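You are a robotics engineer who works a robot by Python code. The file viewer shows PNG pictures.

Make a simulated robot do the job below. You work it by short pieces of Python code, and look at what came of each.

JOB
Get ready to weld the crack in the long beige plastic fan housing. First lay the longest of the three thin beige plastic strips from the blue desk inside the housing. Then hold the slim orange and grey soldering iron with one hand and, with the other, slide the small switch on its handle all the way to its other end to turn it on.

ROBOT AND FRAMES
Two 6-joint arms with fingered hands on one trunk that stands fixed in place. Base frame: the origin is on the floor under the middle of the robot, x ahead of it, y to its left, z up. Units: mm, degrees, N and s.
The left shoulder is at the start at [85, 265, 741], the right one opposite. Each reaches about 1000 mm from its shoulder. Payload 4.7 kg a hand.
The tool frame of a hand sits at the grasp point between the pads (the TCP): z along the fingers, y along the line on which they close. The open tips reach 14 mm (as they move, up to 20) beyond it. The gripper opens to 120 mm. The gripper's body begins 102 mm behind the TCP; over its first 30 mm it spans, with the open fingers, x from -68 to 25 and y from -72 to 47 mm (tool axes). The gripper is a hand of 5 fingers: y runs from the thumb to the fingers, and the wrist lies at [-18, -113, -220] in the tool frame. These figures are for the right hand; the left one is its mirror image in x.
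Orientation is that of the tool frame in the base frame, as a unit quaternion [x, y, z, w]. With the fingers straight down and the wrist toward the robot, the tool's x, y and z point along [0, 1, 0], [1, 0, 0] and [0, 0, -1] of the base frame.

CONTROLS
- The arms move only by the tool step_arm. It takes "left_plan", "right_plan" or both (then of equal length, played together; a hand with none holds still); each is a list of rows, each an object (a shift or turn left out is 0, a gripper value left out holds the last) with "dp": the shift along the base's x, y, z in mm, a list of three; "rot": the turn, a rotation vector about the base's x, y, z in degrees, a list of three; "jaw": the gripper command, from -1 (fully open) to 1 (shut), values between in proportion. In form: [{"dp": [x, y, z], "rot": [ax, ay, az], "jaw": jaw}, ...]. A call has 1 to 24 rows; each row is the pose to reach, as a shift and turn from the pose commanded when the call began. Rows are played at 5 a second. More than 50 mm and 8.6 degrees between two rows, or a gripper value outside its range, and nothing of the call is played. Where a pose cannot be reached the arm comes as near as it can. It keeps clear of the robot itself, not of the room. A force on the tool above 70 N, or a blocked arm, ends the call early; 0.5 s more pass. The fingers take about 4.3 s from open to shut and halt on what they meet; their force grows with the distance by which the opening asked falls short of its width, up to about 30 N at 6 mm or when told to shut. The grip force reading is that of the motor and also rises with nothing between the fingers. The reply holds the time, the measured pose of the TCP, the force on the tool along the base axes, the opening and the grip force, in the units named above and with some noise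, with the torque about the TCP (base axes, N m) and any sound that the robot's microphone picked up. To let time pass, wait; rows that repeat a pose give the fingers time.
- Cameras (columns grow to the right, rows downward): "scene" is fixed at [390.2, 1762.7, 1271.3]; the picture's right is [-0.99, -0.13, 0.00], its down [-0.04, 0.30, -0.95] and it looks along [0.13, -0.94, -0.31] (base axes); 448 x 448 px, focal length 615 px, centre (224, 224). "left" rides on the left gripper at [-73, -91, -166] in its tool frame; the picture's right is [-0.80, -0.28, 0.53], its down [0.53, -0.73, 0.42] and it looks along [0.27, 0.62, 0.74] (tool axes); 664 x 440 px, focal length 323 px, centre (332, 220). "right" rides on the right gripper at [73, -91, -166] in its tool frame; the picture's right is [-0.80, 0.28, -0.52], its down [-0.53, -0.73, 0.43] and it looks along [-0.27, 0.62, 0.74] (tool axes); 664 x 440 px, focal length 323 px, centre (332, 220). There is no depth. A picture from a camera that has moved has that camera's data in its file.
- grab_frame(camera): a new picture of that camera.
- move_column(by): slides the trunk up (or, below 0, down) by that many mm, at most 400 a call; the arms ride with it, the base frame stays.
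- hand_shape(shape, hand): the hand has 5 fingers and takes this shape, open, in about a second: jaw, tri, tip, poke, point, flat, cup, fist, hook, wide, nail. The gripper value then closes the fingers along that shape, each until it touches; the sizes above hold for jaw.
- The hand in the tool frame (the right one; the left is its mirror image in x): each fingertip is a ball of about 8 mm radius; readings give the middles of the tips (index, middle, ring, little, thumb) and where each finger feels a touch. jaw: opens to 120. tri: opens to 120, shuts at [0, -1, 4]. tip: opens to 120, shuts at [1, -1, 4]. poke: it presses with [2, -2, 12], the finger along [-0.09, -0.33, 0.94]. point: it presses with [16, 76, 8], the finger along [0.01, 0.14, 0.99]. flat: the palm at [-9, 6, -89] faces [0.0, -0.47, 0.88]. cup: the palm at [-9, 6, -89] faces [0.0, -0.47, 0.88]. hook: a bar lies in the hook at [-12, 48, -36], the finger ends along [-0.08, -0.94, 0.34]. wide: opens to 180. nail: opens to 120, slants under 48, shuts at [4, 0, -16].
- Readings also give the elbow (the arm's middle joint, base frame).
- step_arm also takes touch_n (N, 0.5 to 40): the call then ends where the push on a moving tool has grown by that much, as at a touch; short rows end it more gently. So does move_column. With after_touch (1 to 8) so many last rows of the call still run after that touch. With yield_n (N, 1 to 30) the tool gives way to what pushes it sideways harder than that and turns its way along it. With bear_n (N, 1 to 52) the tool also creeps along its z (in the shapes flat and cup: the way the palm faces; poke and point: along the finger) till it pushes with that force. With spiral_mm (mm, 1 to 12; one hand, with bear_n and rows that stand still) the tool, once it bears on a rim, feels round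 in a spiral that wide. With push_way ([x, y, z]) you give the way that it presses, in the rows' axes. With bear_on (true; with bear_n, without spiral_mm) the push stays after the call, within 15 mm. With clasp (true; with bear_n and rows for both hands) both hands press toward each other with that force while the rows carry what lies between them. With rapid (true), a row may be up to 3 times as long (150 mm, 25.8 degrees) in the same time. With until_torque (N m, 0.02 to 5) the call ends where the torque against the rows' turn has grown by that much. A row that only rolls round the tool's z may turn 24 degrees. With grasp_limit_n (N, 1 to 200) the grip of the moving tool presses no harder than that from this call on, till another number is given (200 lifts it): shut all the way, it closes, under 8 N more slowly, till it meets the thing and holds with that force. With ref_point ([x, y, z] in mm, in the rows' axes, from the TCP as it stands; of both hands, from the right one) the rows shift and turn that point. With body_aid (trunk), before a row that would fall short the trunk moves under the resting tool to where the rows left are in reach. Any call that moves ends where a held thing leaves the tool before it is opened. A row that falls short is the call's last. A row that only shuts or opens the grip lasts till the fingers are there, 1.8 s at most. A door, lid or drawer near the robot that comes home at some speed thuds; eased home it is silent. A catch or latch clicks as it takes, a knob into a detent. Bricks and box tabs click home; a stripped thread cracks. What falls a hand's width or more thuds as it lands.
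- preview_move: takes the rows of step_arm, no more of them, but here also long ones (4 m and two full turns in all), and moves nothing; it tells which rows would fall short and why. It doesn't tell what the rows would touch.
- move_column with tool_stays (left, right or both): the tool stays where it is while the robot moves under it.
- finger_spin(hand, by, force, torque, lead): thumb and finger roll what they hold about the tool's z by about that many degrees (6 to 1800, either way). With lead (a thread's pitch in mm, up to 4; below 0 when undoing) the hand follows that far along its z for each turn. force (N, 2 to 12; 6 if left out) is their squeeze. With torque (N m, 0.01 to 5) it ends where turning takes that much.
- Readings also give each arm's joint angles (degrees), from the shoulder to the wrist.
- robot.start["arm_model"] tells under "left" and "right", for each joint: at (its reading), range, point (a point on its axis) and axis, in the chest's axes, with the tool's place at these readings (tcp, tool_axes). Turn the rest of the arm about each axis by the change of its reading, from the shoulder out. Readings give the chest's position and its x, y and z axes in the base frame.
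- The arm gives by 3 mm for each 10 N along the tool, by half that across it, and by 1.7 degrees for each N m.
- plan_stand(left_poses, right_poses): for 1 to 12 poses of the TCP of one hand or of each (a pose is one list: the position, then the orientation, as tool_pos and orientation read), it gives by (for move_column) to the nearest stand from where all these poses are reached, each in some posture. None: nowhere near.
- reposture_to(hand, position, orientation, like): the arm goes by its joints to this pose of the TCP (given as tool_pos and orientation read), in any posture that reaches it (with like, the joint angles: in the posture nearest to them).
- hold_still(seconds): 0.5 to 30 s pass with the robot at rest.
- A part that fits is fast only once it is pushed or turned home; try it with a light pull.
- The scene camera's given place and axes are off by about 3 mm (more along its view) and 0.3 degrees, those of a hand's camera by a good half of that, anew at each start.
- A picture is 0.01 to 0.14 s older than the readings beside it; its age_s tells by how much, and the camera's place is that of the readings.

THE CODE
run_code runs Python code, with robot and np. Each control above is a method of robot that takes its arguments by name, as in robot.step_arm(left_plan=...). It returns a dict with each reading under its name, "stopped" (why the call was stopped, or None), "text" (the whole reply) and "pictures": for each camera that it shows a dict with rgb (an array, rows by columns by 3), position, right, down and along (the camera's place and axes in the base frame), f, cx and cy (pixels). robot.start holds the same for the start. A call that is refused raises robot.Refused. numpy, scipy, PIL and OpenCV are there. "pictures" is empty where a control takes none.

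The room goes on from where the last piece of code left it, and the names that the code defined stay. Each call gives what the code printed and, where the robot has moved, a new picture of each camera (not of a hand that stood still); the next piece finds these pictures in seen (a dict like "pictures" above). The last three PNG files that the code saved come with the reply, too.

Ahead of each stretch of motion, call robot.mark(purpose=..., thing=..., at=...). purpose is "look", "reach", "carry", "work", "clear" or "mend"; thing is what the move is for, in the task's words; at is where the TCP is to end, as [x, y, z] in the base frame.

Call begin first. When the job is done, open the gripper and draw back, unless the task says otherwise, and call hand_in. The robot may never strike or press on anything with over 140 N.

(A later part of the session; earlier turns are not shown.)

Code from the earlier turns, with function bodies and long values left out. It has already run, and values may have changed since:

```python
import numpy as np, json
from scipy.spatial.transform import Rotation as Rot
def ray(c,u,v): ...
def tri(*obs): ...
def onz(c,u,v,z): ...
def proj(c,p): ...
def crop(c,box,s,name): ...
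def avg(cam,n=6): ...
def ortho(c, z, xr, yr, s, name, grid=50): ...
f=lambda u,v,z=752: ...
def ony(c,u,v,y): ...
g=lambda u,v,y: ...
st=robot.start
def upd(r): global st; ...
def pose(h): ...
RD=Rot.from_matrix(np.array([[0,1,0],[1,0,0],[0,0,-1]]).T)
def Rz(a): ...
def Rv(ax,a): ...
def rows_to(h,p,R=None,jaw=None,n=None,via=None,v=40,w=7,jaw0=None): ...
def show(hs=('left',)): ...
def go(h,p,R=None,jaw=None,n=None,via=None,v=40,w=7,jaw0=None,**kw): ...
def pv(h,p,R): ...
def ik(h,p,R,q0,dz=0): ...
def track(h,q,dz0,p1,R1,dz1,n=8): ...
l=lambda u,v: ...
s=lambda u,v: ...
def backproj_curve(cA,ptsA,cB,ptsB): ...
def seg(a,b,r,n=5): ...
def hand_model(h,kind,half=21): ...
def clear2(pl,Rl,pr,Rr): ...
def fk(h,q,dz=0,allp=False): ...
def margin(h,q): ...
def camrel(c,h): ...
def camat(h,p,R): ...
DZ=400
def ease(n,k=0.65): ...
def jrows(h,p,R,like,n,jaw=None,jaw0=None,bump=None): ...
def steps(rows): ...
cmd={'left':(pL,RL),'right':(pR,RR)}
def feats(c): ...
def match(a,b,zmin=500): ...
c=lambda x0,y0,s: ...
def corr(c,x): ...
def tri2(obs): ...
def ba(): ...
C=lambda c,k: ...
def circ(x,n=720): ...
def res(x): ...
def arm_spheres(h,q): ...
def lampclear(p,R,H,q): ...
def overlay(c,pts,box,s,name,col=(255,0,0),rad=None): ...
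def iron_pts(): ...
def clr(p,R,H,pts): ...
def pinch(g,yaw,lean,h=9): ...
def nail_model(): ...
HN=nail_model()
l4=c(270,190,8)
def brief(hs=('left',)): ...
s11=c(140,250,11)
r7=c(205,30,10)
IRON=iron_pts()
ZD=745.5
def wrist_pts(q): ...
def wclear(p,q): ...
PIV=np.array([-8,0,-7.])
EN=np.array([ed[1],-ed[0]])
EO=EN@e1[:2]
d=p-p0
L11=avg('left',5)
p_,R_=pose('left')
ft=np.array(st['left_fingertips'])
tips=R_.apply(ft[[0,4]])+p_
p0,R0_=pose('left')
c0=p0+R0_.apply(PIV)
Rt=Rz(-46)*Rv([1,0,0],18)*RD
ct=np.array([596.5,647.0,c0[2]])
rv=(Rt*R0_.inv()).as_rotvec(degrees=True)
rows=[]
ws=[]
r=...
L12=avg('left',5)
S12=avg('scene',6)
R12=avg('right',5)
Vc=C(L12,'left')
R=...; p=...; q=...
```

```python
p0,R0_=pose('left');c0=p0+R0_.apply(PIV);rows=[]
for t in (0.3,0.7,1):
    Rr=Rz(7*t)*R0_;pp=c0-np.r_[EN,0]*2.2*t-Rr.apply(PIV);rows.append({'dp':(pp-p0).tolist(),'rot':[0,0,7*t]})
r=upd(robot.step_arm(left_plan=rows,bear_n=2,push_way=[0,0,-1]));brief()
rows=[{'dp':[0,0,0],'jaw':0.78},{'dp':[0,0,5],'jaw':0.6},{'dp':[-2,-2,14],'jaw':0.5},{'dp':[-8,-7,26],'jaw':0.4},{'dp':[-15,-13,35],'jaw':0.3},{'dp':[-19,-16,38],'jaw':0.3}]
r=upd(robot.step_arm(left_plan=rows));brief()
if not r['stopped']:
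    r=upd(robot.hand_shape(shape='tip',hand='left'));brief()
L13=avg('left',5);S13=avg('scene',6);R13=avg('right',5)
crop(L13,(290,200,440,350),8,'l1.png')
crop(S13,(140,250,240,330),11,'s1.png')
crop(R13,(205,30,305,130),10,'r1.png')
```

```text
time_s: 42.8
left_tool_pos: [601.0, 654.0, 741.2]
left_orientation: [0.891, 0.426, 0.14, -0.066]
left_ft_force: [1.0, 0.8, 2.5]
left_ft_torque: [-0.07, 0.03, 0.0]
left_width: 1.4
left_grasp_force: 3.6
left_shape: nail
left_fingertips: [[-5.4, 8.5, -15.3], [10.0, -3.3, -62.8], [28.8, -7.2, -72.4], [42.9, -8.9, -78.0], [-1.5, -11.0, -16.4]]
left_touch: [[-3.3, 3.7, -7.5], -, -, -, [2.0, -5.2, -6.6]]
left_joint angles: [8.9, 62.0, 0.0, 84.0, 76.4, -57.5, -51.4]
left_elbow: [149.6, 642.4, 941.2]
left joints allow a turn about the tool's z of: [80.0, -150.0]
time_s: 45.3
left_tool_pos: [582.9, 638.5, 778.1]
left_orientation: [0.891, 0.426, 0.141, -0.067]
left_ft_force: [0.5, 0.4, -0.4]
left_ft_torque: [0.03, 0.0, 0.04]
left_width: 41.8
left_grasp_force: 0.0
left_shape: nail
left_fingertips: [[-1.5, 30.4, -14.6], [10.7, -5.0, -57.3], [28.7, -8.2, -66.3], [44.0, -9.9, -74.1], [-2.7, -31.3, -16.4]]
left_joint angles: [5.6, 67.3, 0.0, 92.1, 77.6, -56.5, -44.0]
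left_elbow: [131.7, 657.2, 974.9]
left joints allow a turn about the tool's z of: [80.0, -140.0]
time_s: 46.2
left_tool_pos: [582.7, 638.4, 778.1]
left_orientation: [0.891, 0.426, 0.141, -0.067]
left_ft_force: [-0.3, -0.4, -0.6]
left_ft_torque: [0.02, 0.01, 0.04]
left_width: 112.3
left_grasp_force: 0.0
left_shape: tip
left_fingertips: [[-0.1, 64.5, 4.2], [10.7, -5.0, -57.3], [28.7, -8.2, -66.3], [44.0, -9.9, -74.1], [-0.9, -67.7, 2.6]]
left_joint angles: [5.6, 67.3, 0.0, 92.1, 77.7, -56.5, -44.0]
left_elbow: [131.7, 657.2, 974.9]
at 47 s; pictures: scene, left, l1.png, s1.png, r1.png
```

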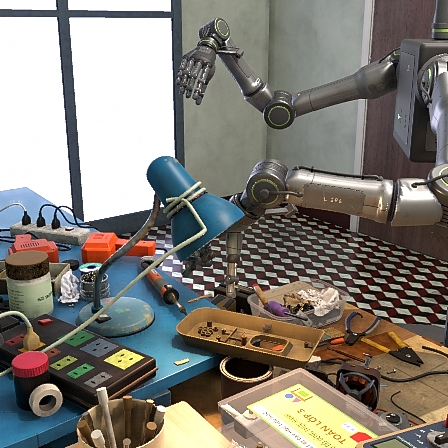

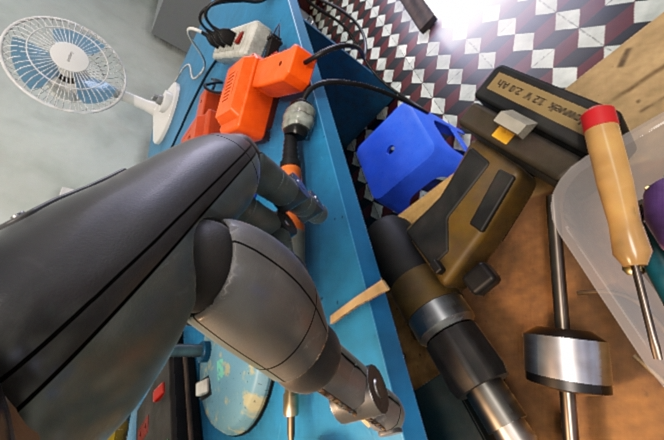

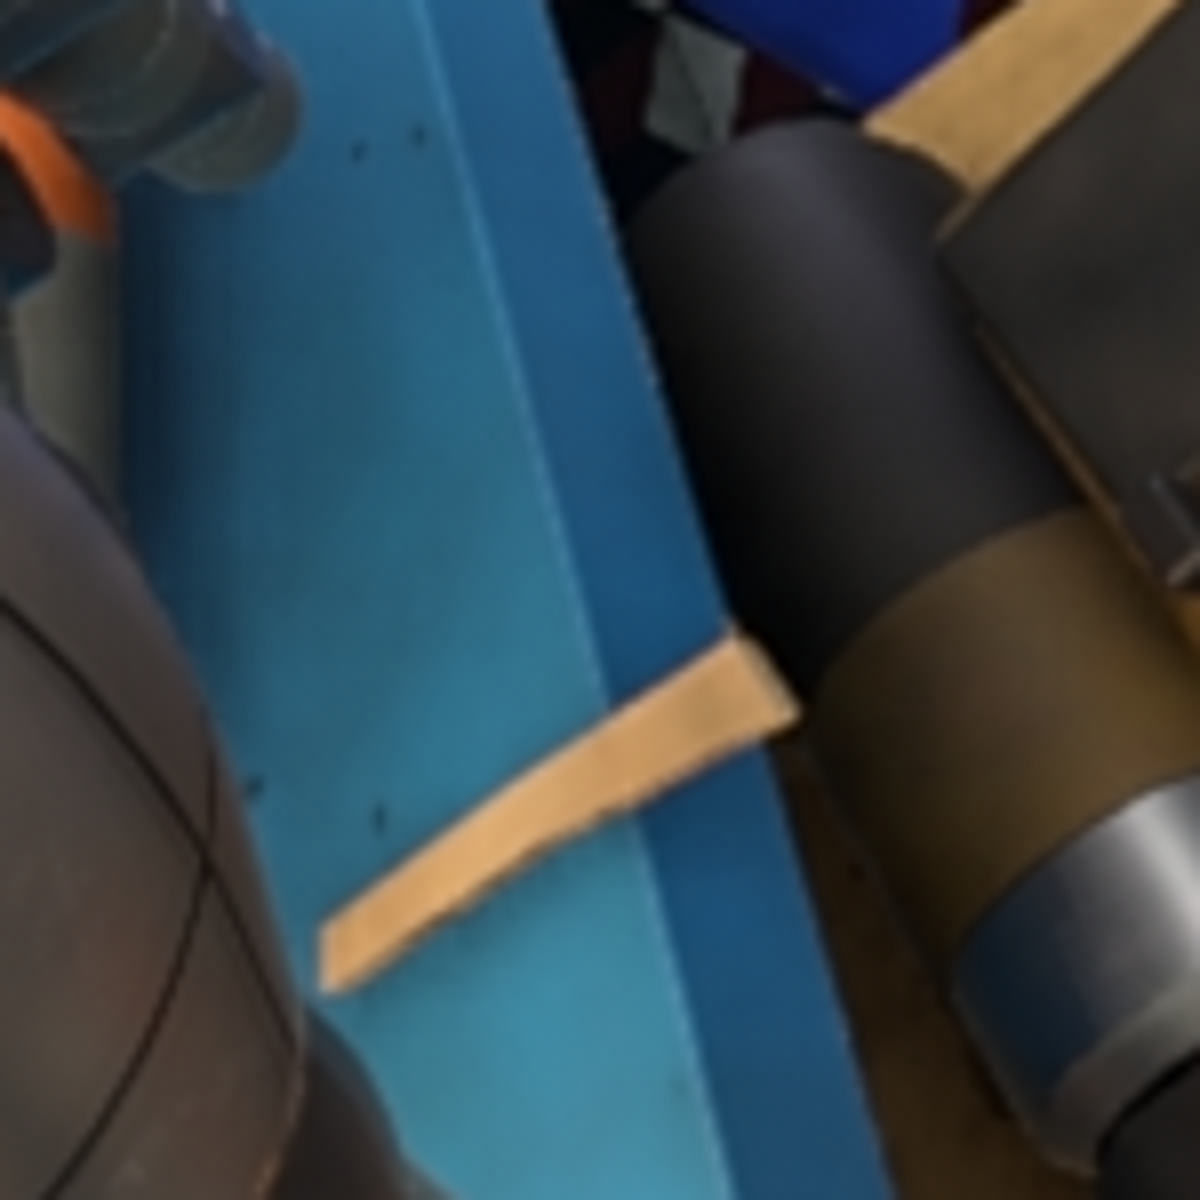

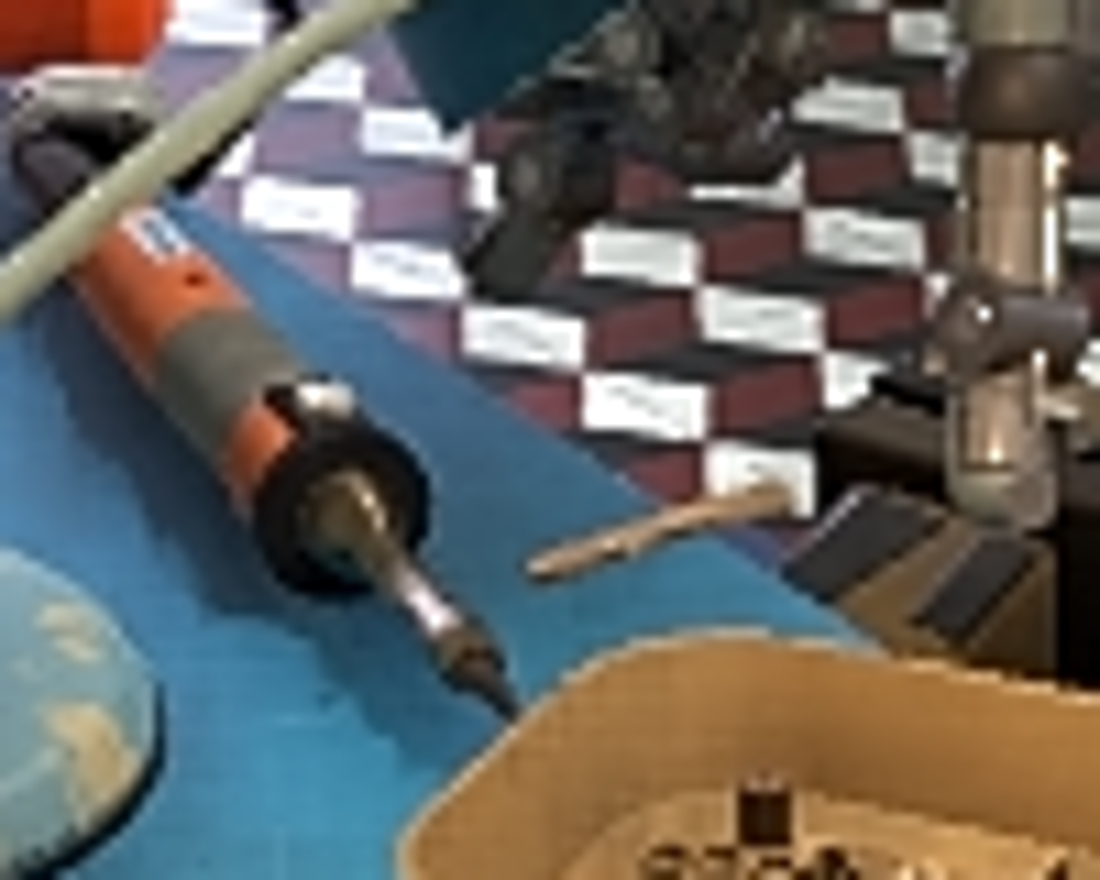

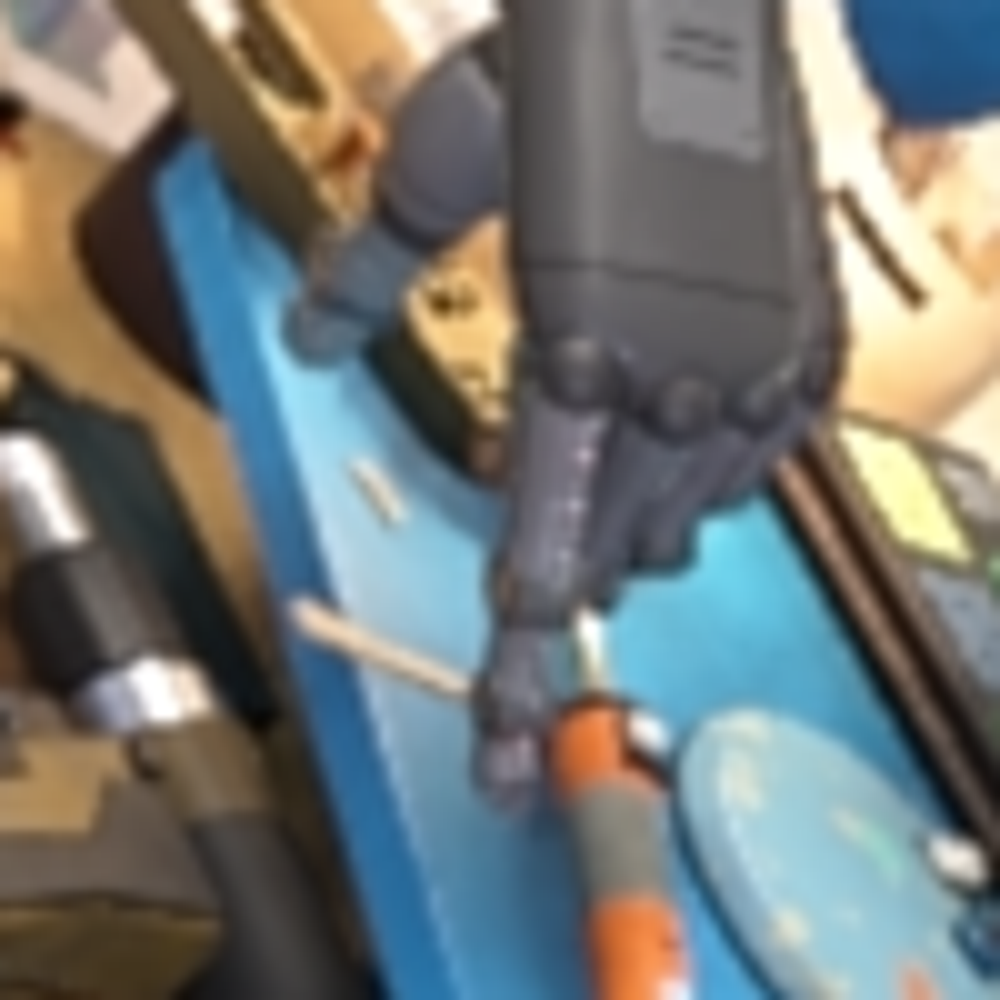

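```python
Vc=C(L13,'left');l13=c(290,200,8)
for z in (747,748):
    a,b,m1,m2=[onz(Vc,*l13(*x),z) for x in ((733,632),(788,718),(620,755),(322,958))]
    print(z,a,b,m1,m2,'overhang',EN@((a+b)/2)[:2]-EO,'beta',np.degrees(np.arctan2(*(m1-(a+b)/2)[:2])),np.degrees(np.arctan2(*(m2-m1)[:2])))
print([EN@onz(Vc,*l13(*x),ZD)[:2]-EO for x in ((418,0),(600,690),(640,840),(730,1195))])
print('near end',tri((Vc,*l13(763,675)),(C(R13,'right'),*r7(293,610)),(C(S13,'scene'),*s11(790,495))))
print('far end',tri((Vc,*l13(322,958)),(C(S13,'scene'),*s11(527,567))))
a,b,m1=[onz(Vc,*l13(*x),747.5) for x in ((733,632),(788,718),(620,755))];ne=(a+b)/2;sd=(m1-ne)/np.linalg.norm(m1-ne)
G=ne+sd*7.5;print('grasp',G,EN@G[:2]-EO)
Rg=Rz(-46)*Rv([1,0,0],18)*RD;TP=np.array([-1,-1,4.])
pg=np.array([G[0],G[1],746.0])-Rg.apply(TP);q,e=ik('left',pg,Rg,st['left_joint angles'],DZ);print(pg,wclear(pg,q),wclear(pg+[0,0,13],q))
robot.mark(purpose='reach',thing='longest thin beige plastic strip',at=pg.round(1).tolist())
cmd['left']=pose('left')
rows=rows_to('left',pg+[0,0,14],Rg,jaw=0.7,n=14)
r=upd(robot.step_arm(left_plan=rows,grasp_limit_n=200));brief();cmd['left']=(pg+[0,0,14],Rg)
L14=avg('left',5);S14=avg('scene',6);R14=avg('right',5)
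crop(L14,(290,200,440,350),8,'l1.png')
crop(S14,(140,250,240,330),11,'s1.png')
crop(R14,(205,30,305,130),10,'r1.png')
```

```text
747 [581.  629.5 747. ] [572.9 634.2 747. ] [589.1 643.1 747. ] [617.4 673.4 747. ] overhang -17.946470260723572 beta 47.202598161765756 43.04527138836732
748 [580.2 629.4 748. ] [572.1 634.  748. ] [588.2 642.9 748. ] [616.3 673.  748. ] overhang -18.63736915379809 beta 47.093751928718625 43.031847357237865
[np.float64(0.5721686921249329), np.float64(0.18156019055720662), np.float64(0.009316701890384138), np.float64(0.3104540662963018)]
near end (array([574.6, 631.2, 747.4]), [1.4, 1.4, 0.2])
far end (array([615.9, 672.7, 748.8]), [0.3, 0.3])
grasp [582.032158  636.8681973 747.5      ] -10.809104758093895
[582.52179628 635.95087191 750.11324306] 43.6 47.2
time_s: 49.9
left_tool_pos: [581.6, 635.4, 763.8]
left_orientation: [0.916, 0.369, 0.144, -0.06]
left_ft_force: [-0.3, 0.3, 0.4]
left_ft_torque: [-0.01, -0.01, 0.0]
left_width: 19.2
left_grasp_force: 0.0
left_shape: tip
left_fingertips: [[-1.0, 16.7, 4.4], [10.7, -5.0, -57.3], [28.7, -8.2, -66.3], [44.0, -9.9, -74.1], [0.2, -18.9, 3.4]]
left_joint angles: [6.4, 65.8, 0.0, 88.7, 83.0, -58.5, -55.7]
left_elbow: [133.2, 655.0, 965.0]
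left joints allow a turn about the tool's z of: [70.0, -150.0]
at 50 s; pictures: scene, left, l1.png, s1.png, r1.png
```

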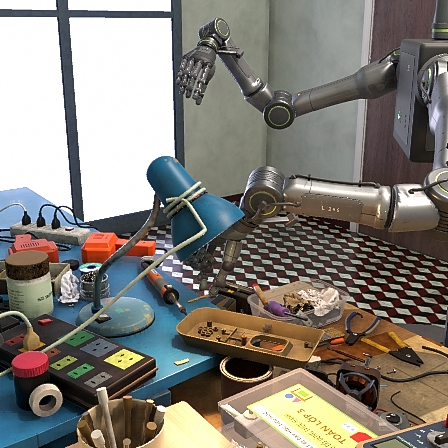

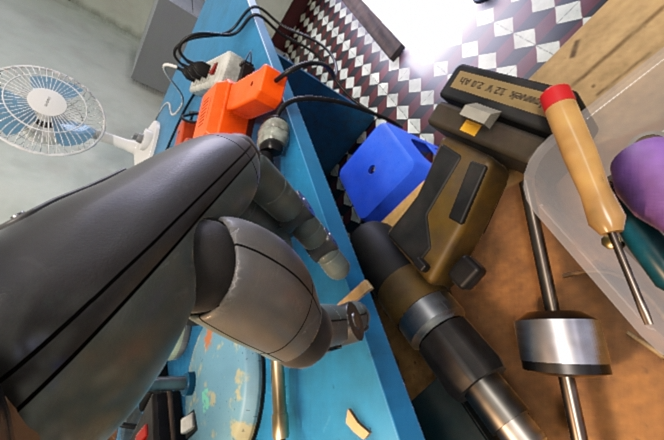

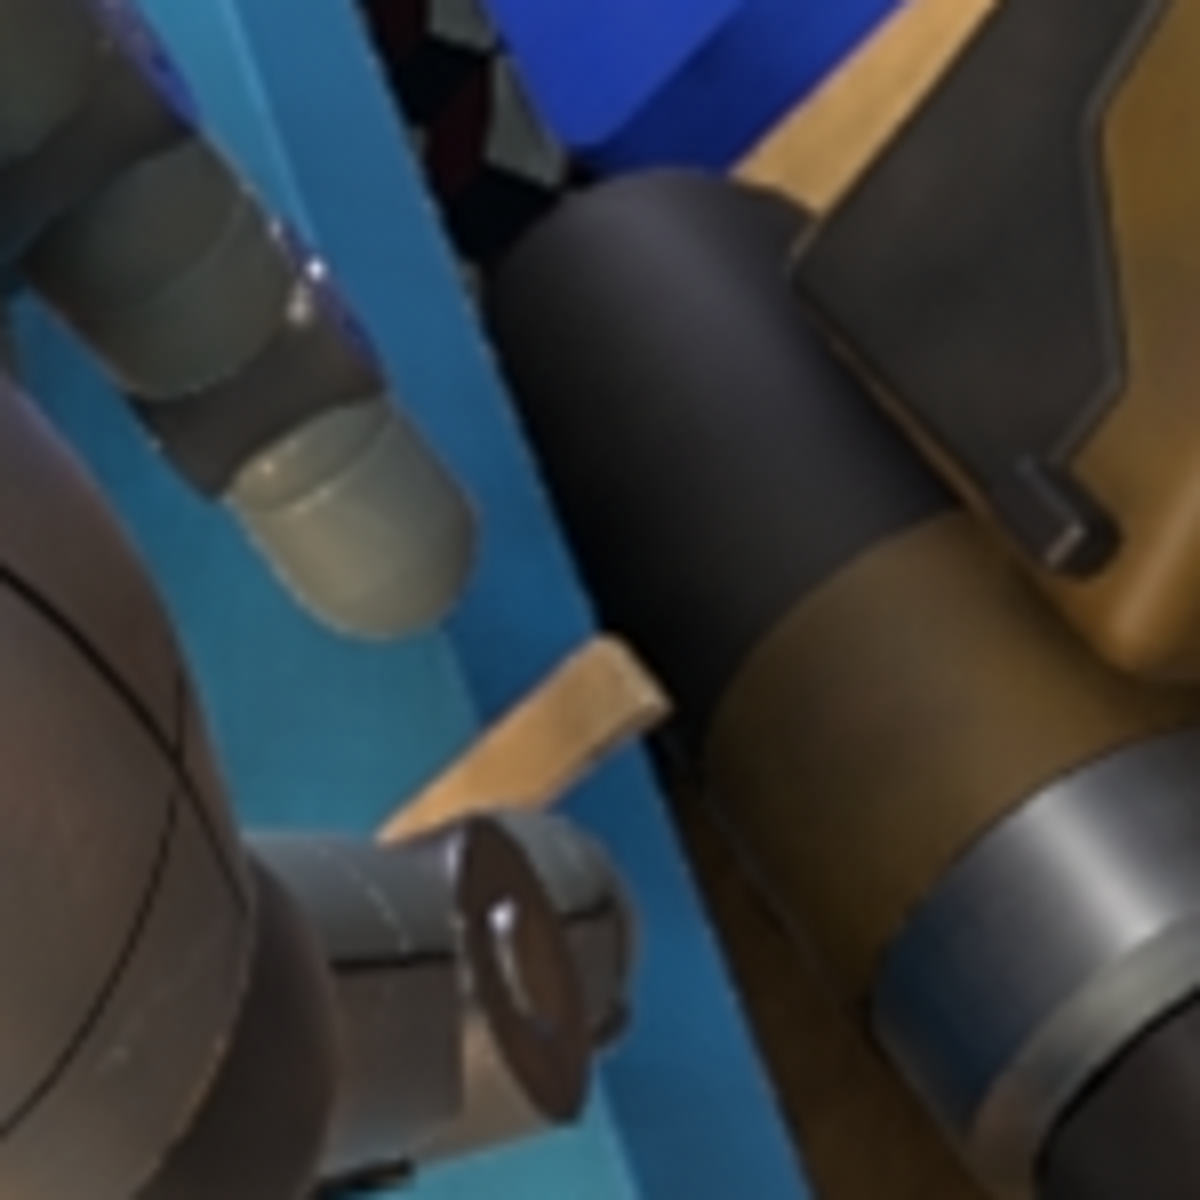

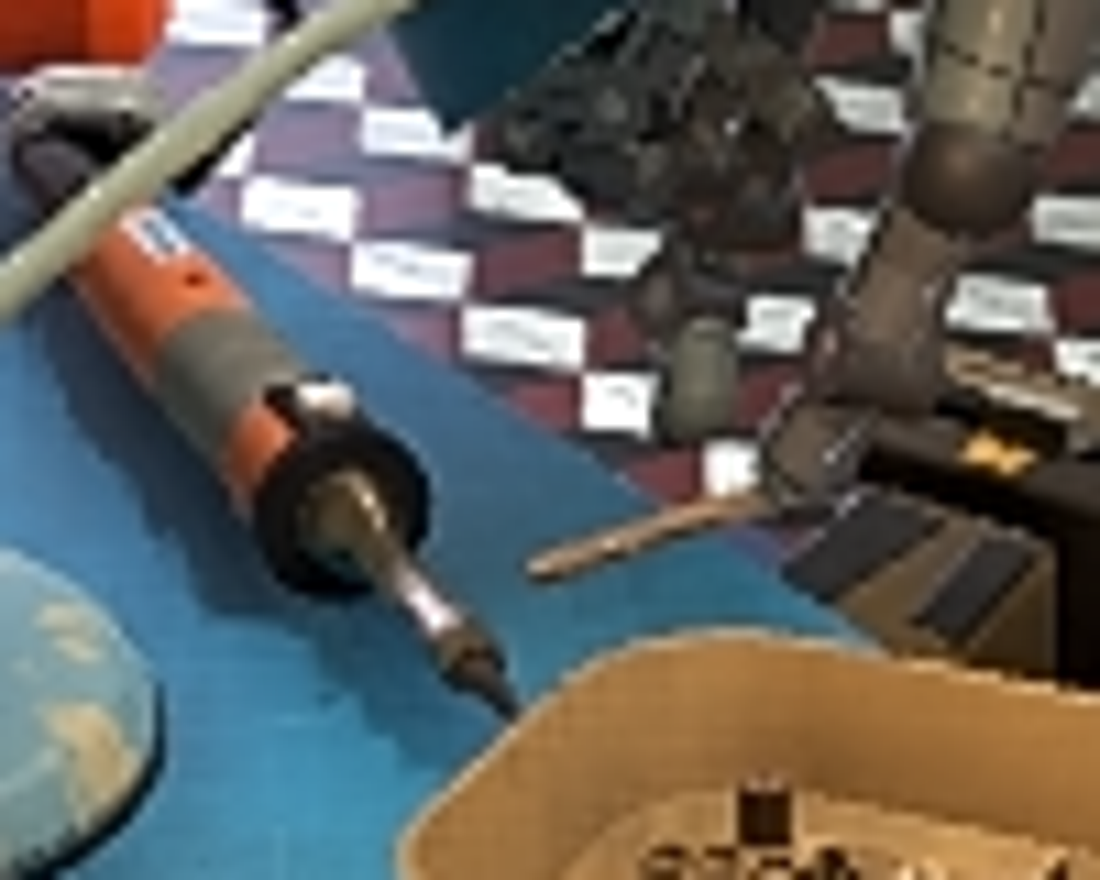

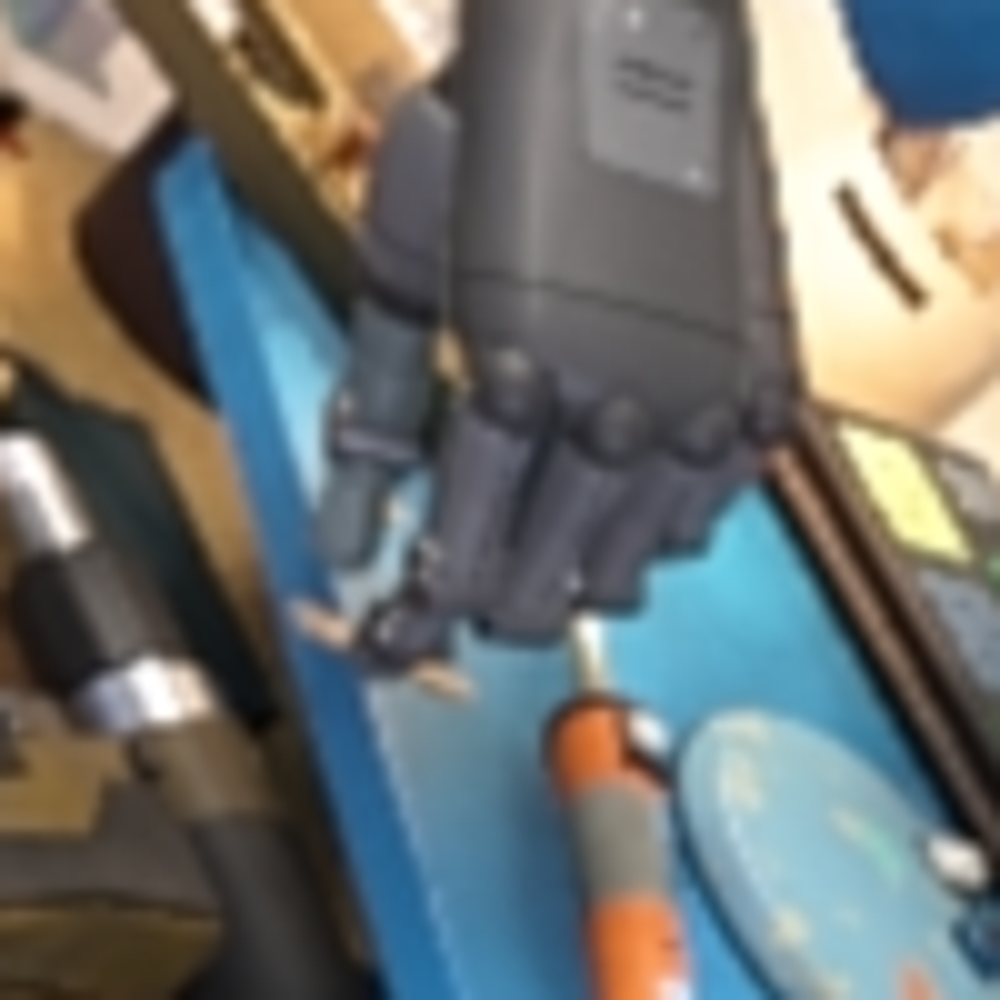

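```python
Vc=C(L14,'left');a,b,m1=[onz(Vc,*l13(*x),747.5) for x in ((603,635),(655,703),(490,775))];print(a,b,m1)
p_,R_=pose('left');ft=np.array(st['left_fingertips']);tips=R_.apply(ft[[0,4]])+p_;print(tips,tips.mean(0),tips[:,:2]@EN-EO)
r=upd(robot.step_arm(left_plan=[{'dp':[0.6*t,0.4*t,-13.2*t],'jaw':0.75} for t in (0.25,0.55,0.8,1)],touch_n=3));brief()
p_,R_=pose('left');ft=np.array(st['left_fingertips']);tips=R_.apply(ft[[0,4]])+p_;print(tips,tips.mean(0),tips[:,:2]@EN-EO)
L15=avg('left',5);S15=avg('scene',6);R15=avg('right',5)
crop(L15,(290,200,440,350),8,'l1.png')
crop(S15,(140,250,240,330),11,'s1.png')
crop(R15,(205,30,305,130),10,'r1.png')
```

```text
[578.6 628.9 747.5] [571.7 632.9 747.5] [587.9 642.3 747.5]
[[593.46337673 623.66275255 759.24507795]
 [569.3749392  649.88185769 760.69618199]] [581.41915796 636.77230512 759.97062997] [-11.31321084 -11.33805056]
time_s: 51.3
left_tool_pos: [583.1, 635.7, 755.5]
left_orientation: [0.917, 0.368, 0.143, -0.059]
left_ft_force: [-1.0, -1.0, 0.0]
left_ft_torque: [-0.01, 0.0, -0.02]
left_width: 15.1
left_grasp_force: 0.2
left_shape: tip
left_fingertips: [[-2.2, 16.0, 4.4], [11.4, -5.5, -56.2], [30.2, -7.6, -65.4], [43.0, -9.7, -73.9], [0.2, -17.3, 4.8]]
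left_touch: [[6.5, 17.2, 13.9], -, -, -, -]
left_joint angles: [6.6, 64.7, 0.0, 87.8, 82.5, -58.6, -56.6]
left_elbow: [139.3, 647.7, 959.3]
left joints allow a turn about the tool's z of: [70.0, -150.0]
stopped in row 4 (left hand): the force on the tool changed by as much as was asked; the commanded pose now lies on the row's line, as far along as the tool got
[[593.61421485 623.63551767 750.59087052]
 [572.32284285 649.35096052 751.0419555 ]] [582.96852885 636.49323909 750.81641301] [-11.22047512  -9.5247462 ]
at 51 s; pictures: scene, left, l1.png, s1.png, r1.png
```

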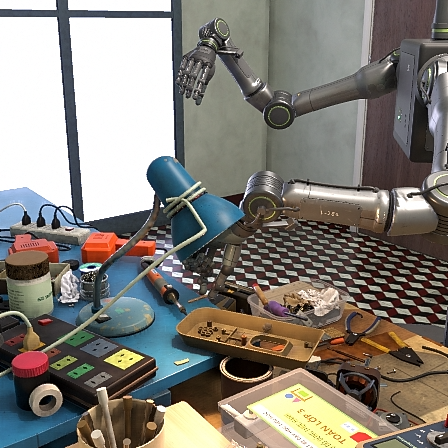

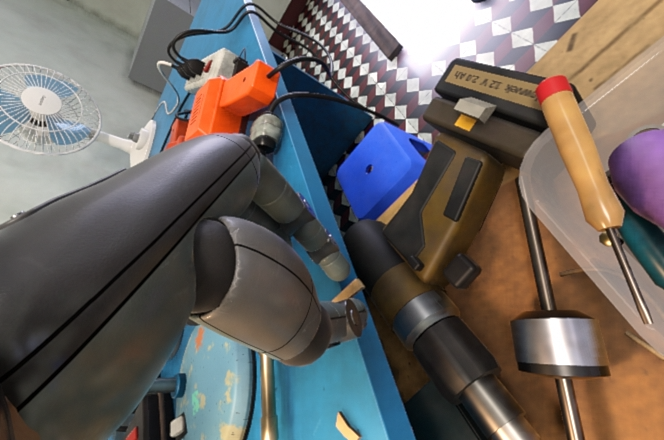

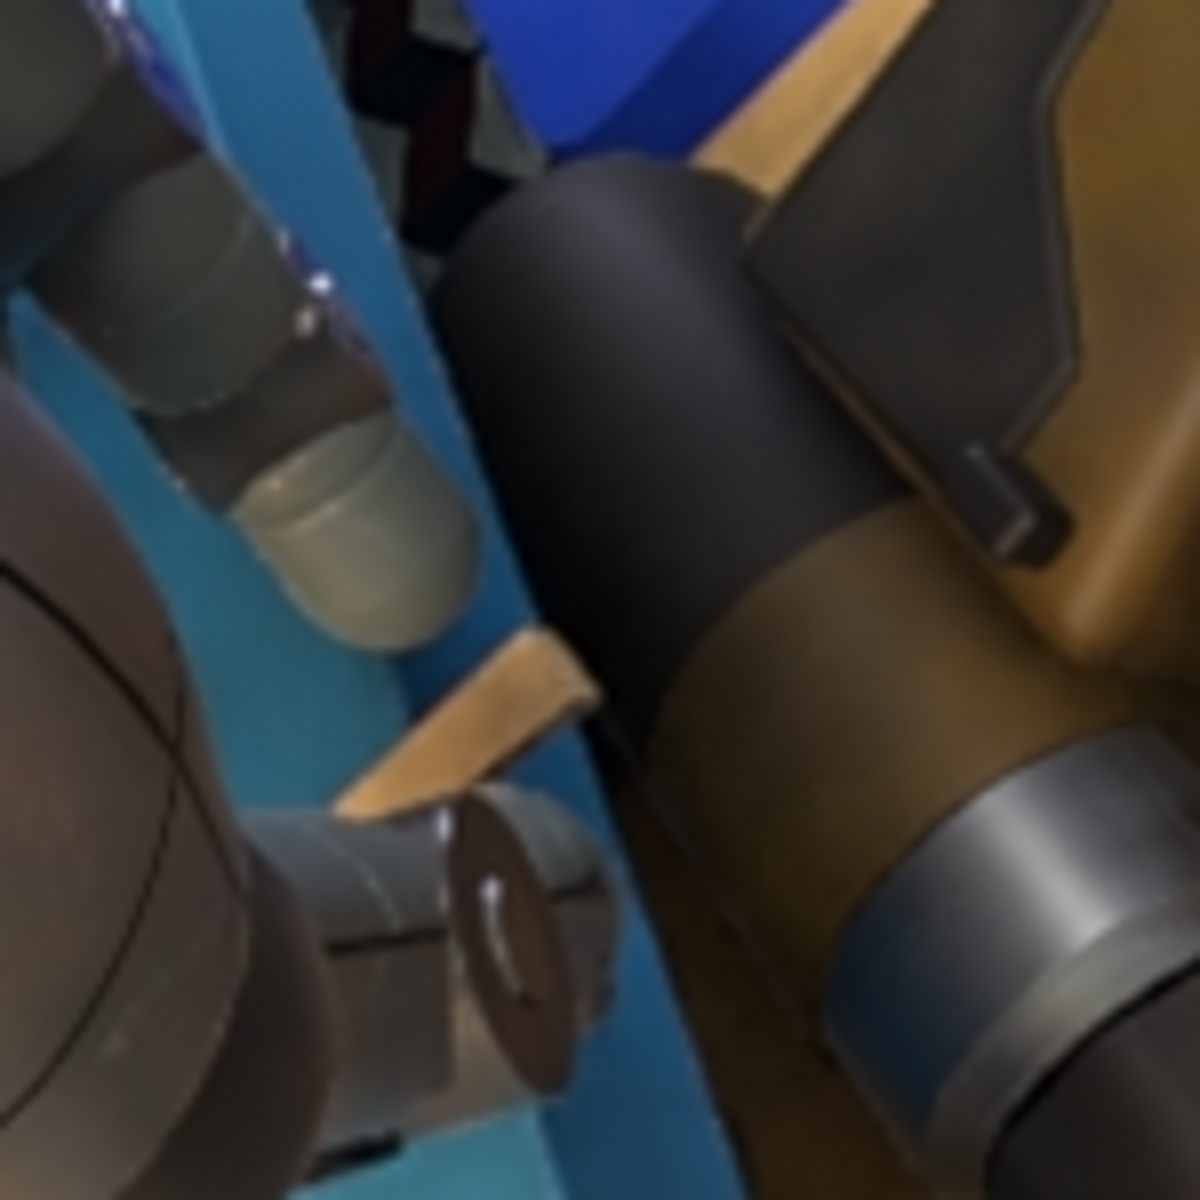

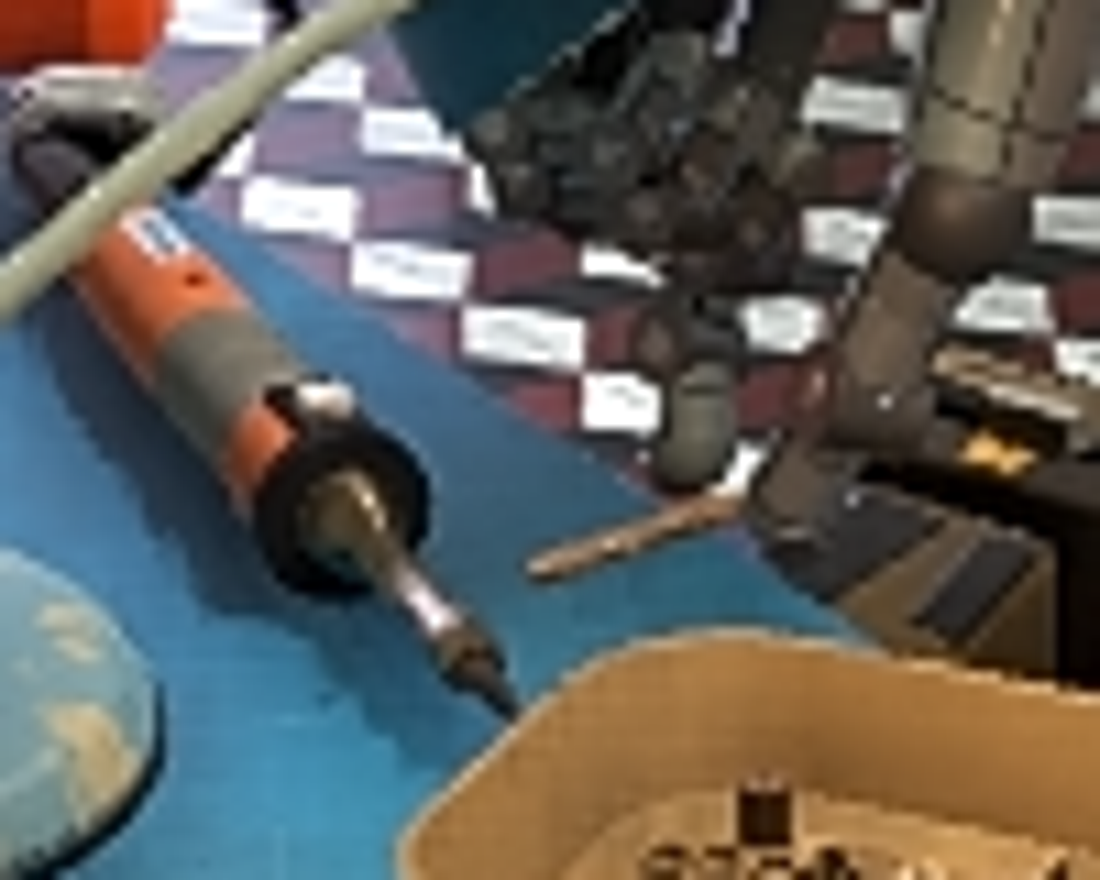

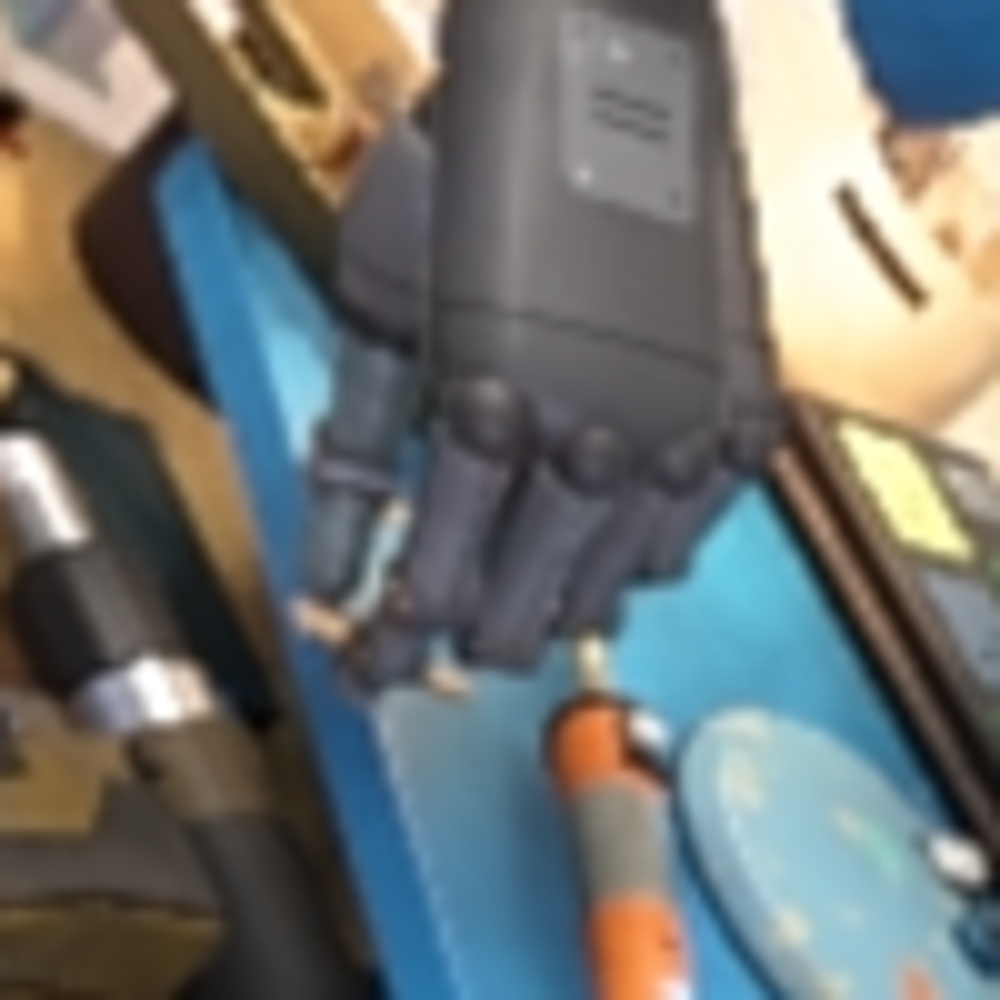

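```python
p0,R0_=pose('left');b0=p0+R0_.apply(TP)
Rt=Rz(-45)*Rv([1,0,0],14)*RD;rv=(Rt*R0_.inv()).as_rotvec(degrees=True)
sh=np.r_[-EN*1.9+np.array([-0.668,0.744])*1.0,0];rows=[]
for t,z in ((0.5,0),(1,-0.5),(1,-2.2),(1,-4.0),(1,-4.0)):
    Rr=Rot.from_rotvec(rv*t,degrees=True)*R0_;pp=b0+sh*t+[0,0,z]-Rr.apply(TP);rows.append({'dp':(pp-p0).tolist(),'rot':(rv*t).tolist()})
r=upd(robot.step_arm(left_plan=rows[:-1],touch_n=4));brief()
p_,R_=pose('left');ft=np.array(st['left_fingertips']);tips=R_.apply(ft[[0,4]])+p_;print(tips,tips.mean(0),tips[:,:2]@EN-EO)
L15=avg('left',5);S15=avg('scene',6);R15=avg('right',5)
crop(L15,(310,240,400,350),10,'l1.png')
crop(S15,(175,275,235,315),16,'s1.png')
crop(R15,(220,65,270,115),16,'r1.png')
```

```text
time_s: 52.6
left_tool_pos: [580.2, 636.2, 752.1]
left_orientation: [0.917, 0.379, 0.114, -0.049]
left_ft_force: [-0.2, -0.6, 0.4]
left_ft_torque: [-0.04, 0.04, -0.01]
left_width: 14.6
left_grasp_force: 0.2
left_shape: tip
left_fingertips: [[-2.2, 16.0, 4.4], [11.4, -5.5, -56.2], [30.2, -7.6, -65.4], [43.0, -9.7, -73.9], [0.2, -17.3, 4.8]]
left_joint angles: [8.0, 64.2, 0.0, 85.5, 83.6, -61.5, -55.6]
left_elbow: [145.8, 650.2, 958.2]
left joints allow a turn about the tool's z of: [70.0, -150.0]
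[[590.74677091 624.14464436 747.23851631]
 [568.94352868 649.42956686 747.55682775]] [579.8451498  636.78710561 747.39767203] [-12.9892091  -11.96170844]
at 53 s; pictures: scene, left, l1.png, s1.png, r1.png
```

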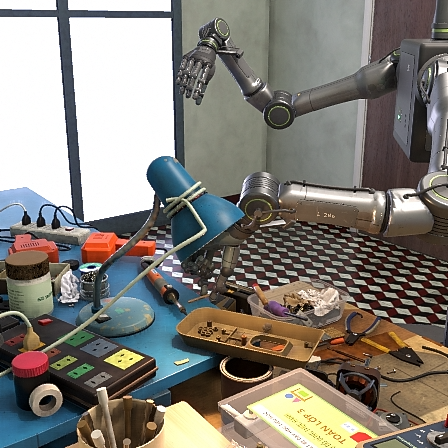

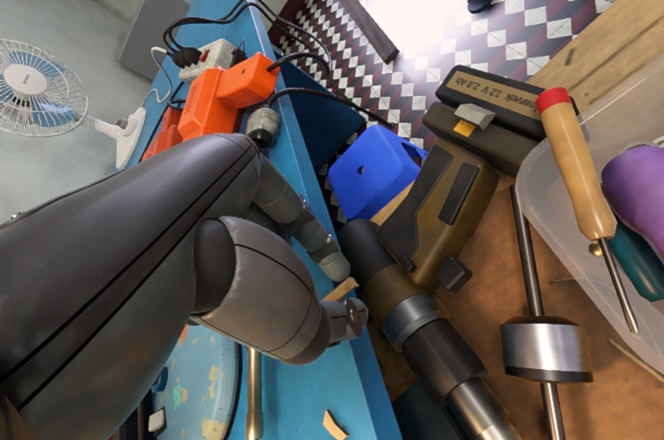

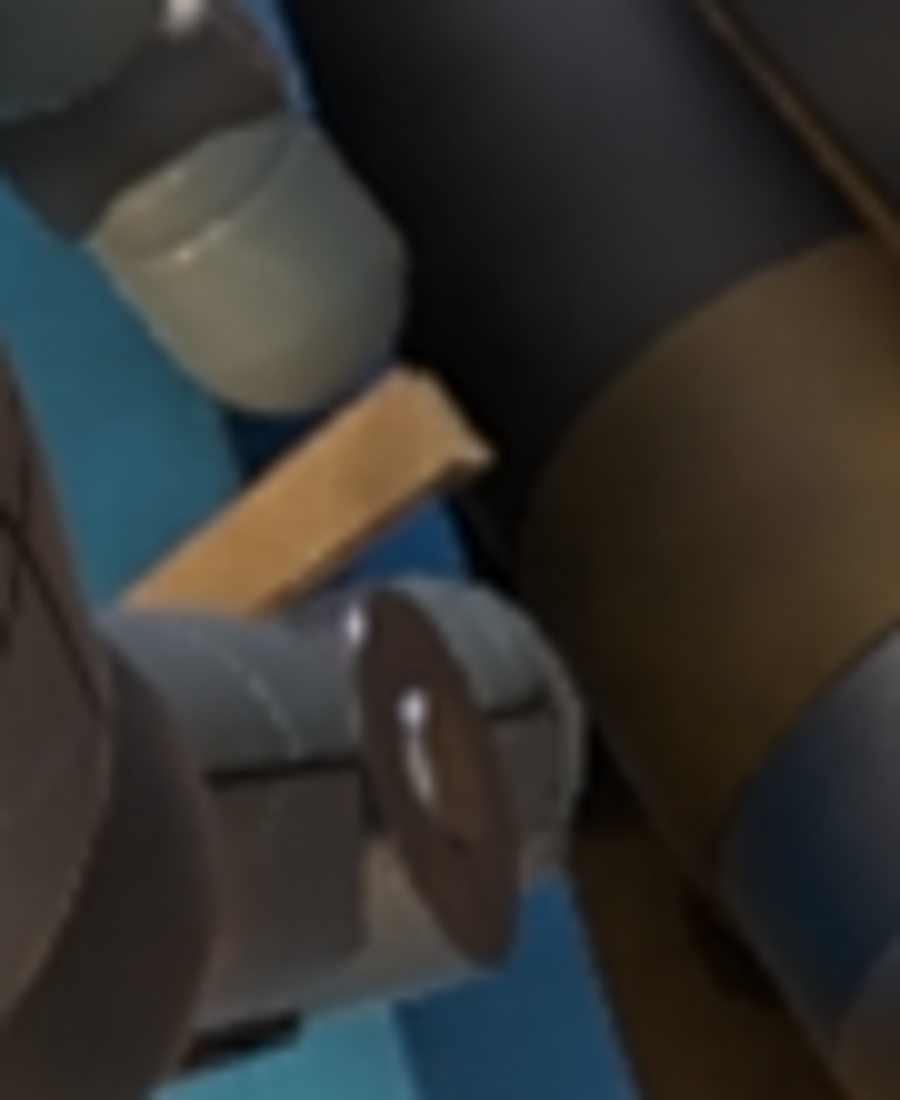

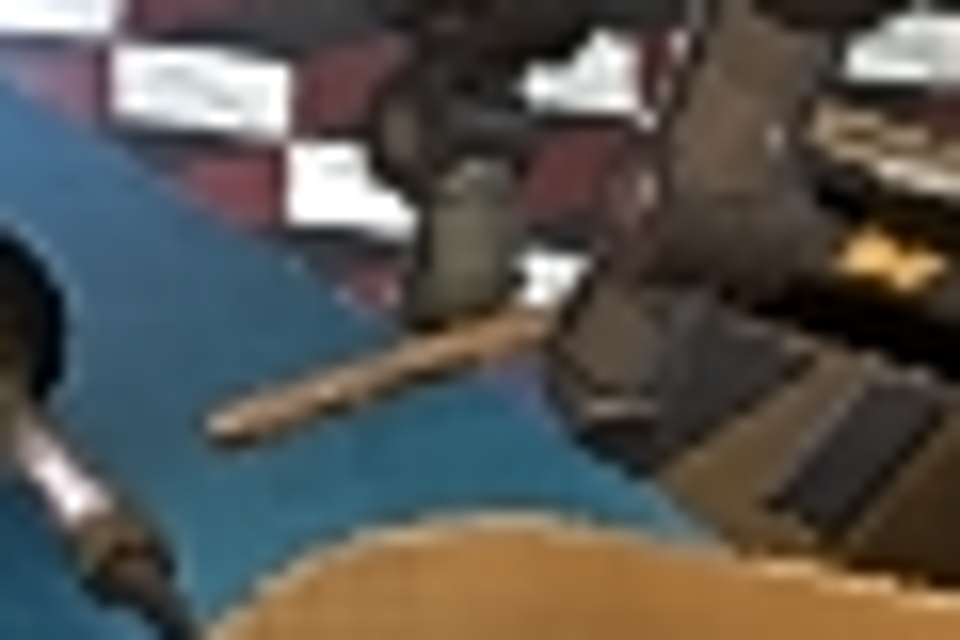

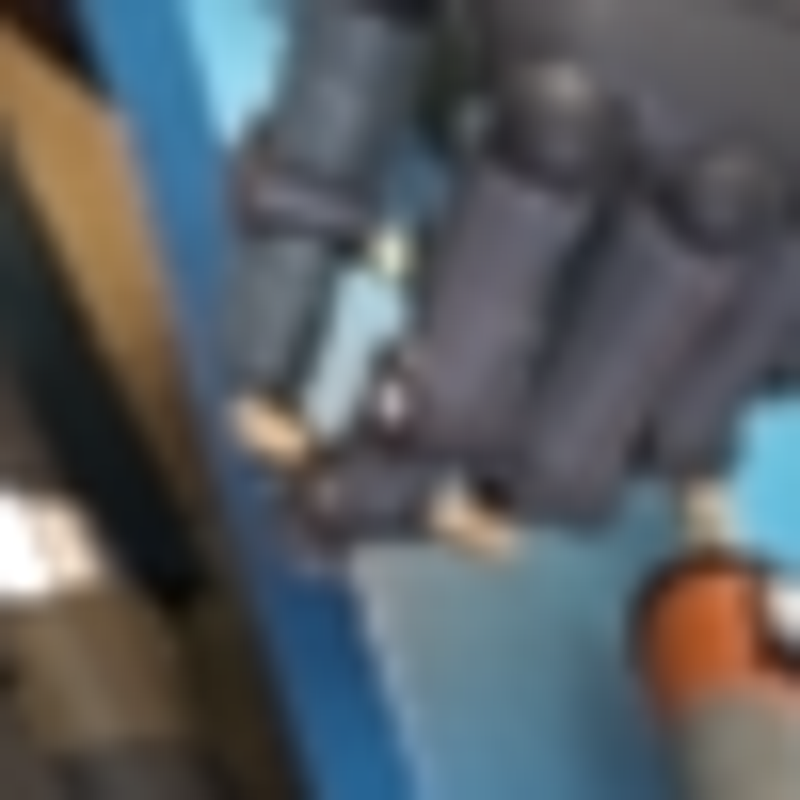

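```python
r=upd(robot.step_arm(left_plan=[{'dp':[0.4,0.1,-0.7]},{'dp':[0.4,0.1,-0.7],'jaw':1},{'dp':[0.4,0.1,-0.7],'jaw':1}],grasp_limit_n=2.5));brief()
p_,R_=pose('left');ft=np.array(st['left_fingertips']);tips=R_.apply(ft[[0,4]])+p_;print(tips,tips.mean(0),tips[:,:2]@EN-EO)
L16=avg('left',5);S16=avg('scene',6)
crop(L16,(310,240,400,350),10,'l1.png')
crop(S16,(175,275,235,315),16,'s1.png')
```

```text
time_s: 54.0
left_tool_pos: [580.8, 635.8, 751.5]
left_orientation: [0.917, 0.379, 0.114, -0.049]
left_ft_force: [-0.1, 0.7, 0.5]
left_mean force: [-0.05, 0.03, -0.07]
left_ft_torque: [0.0, 0.0, 0.0]
left_width: 6.2
left_grasp_force: 2.9
left_shape: tip
left_fingertips: [[-1.2, 9.5, 4.1], [11.1, -4.3, -60.9], [30.5, -8.1, -70.2], [43.0, -9.8, -77.0], [0.4, -12.2, 2.4]]
left_touch: [[-0.8, 3.8, 3.3], -, -, -, [-0.2, -3.6, 3.4]]
left_joint angles: [8.0, 64.1, 0.0, 85.5, 83.5, -61.5, -55.6]
left_elbow: [144.3, 651.2, 957.5]
left joints allow a turn about the tool's z of: [70.0, -150.0]
[[587.39087793 628.97703642 747.19796605]
 [572.87037634 645.13299871 749.31454726]] [580.13062714 637.05501757 748.25625666] [-12.1951715  -11.97279118]
at 54 s; pictures: scene, left, l1.png, s1.png
```

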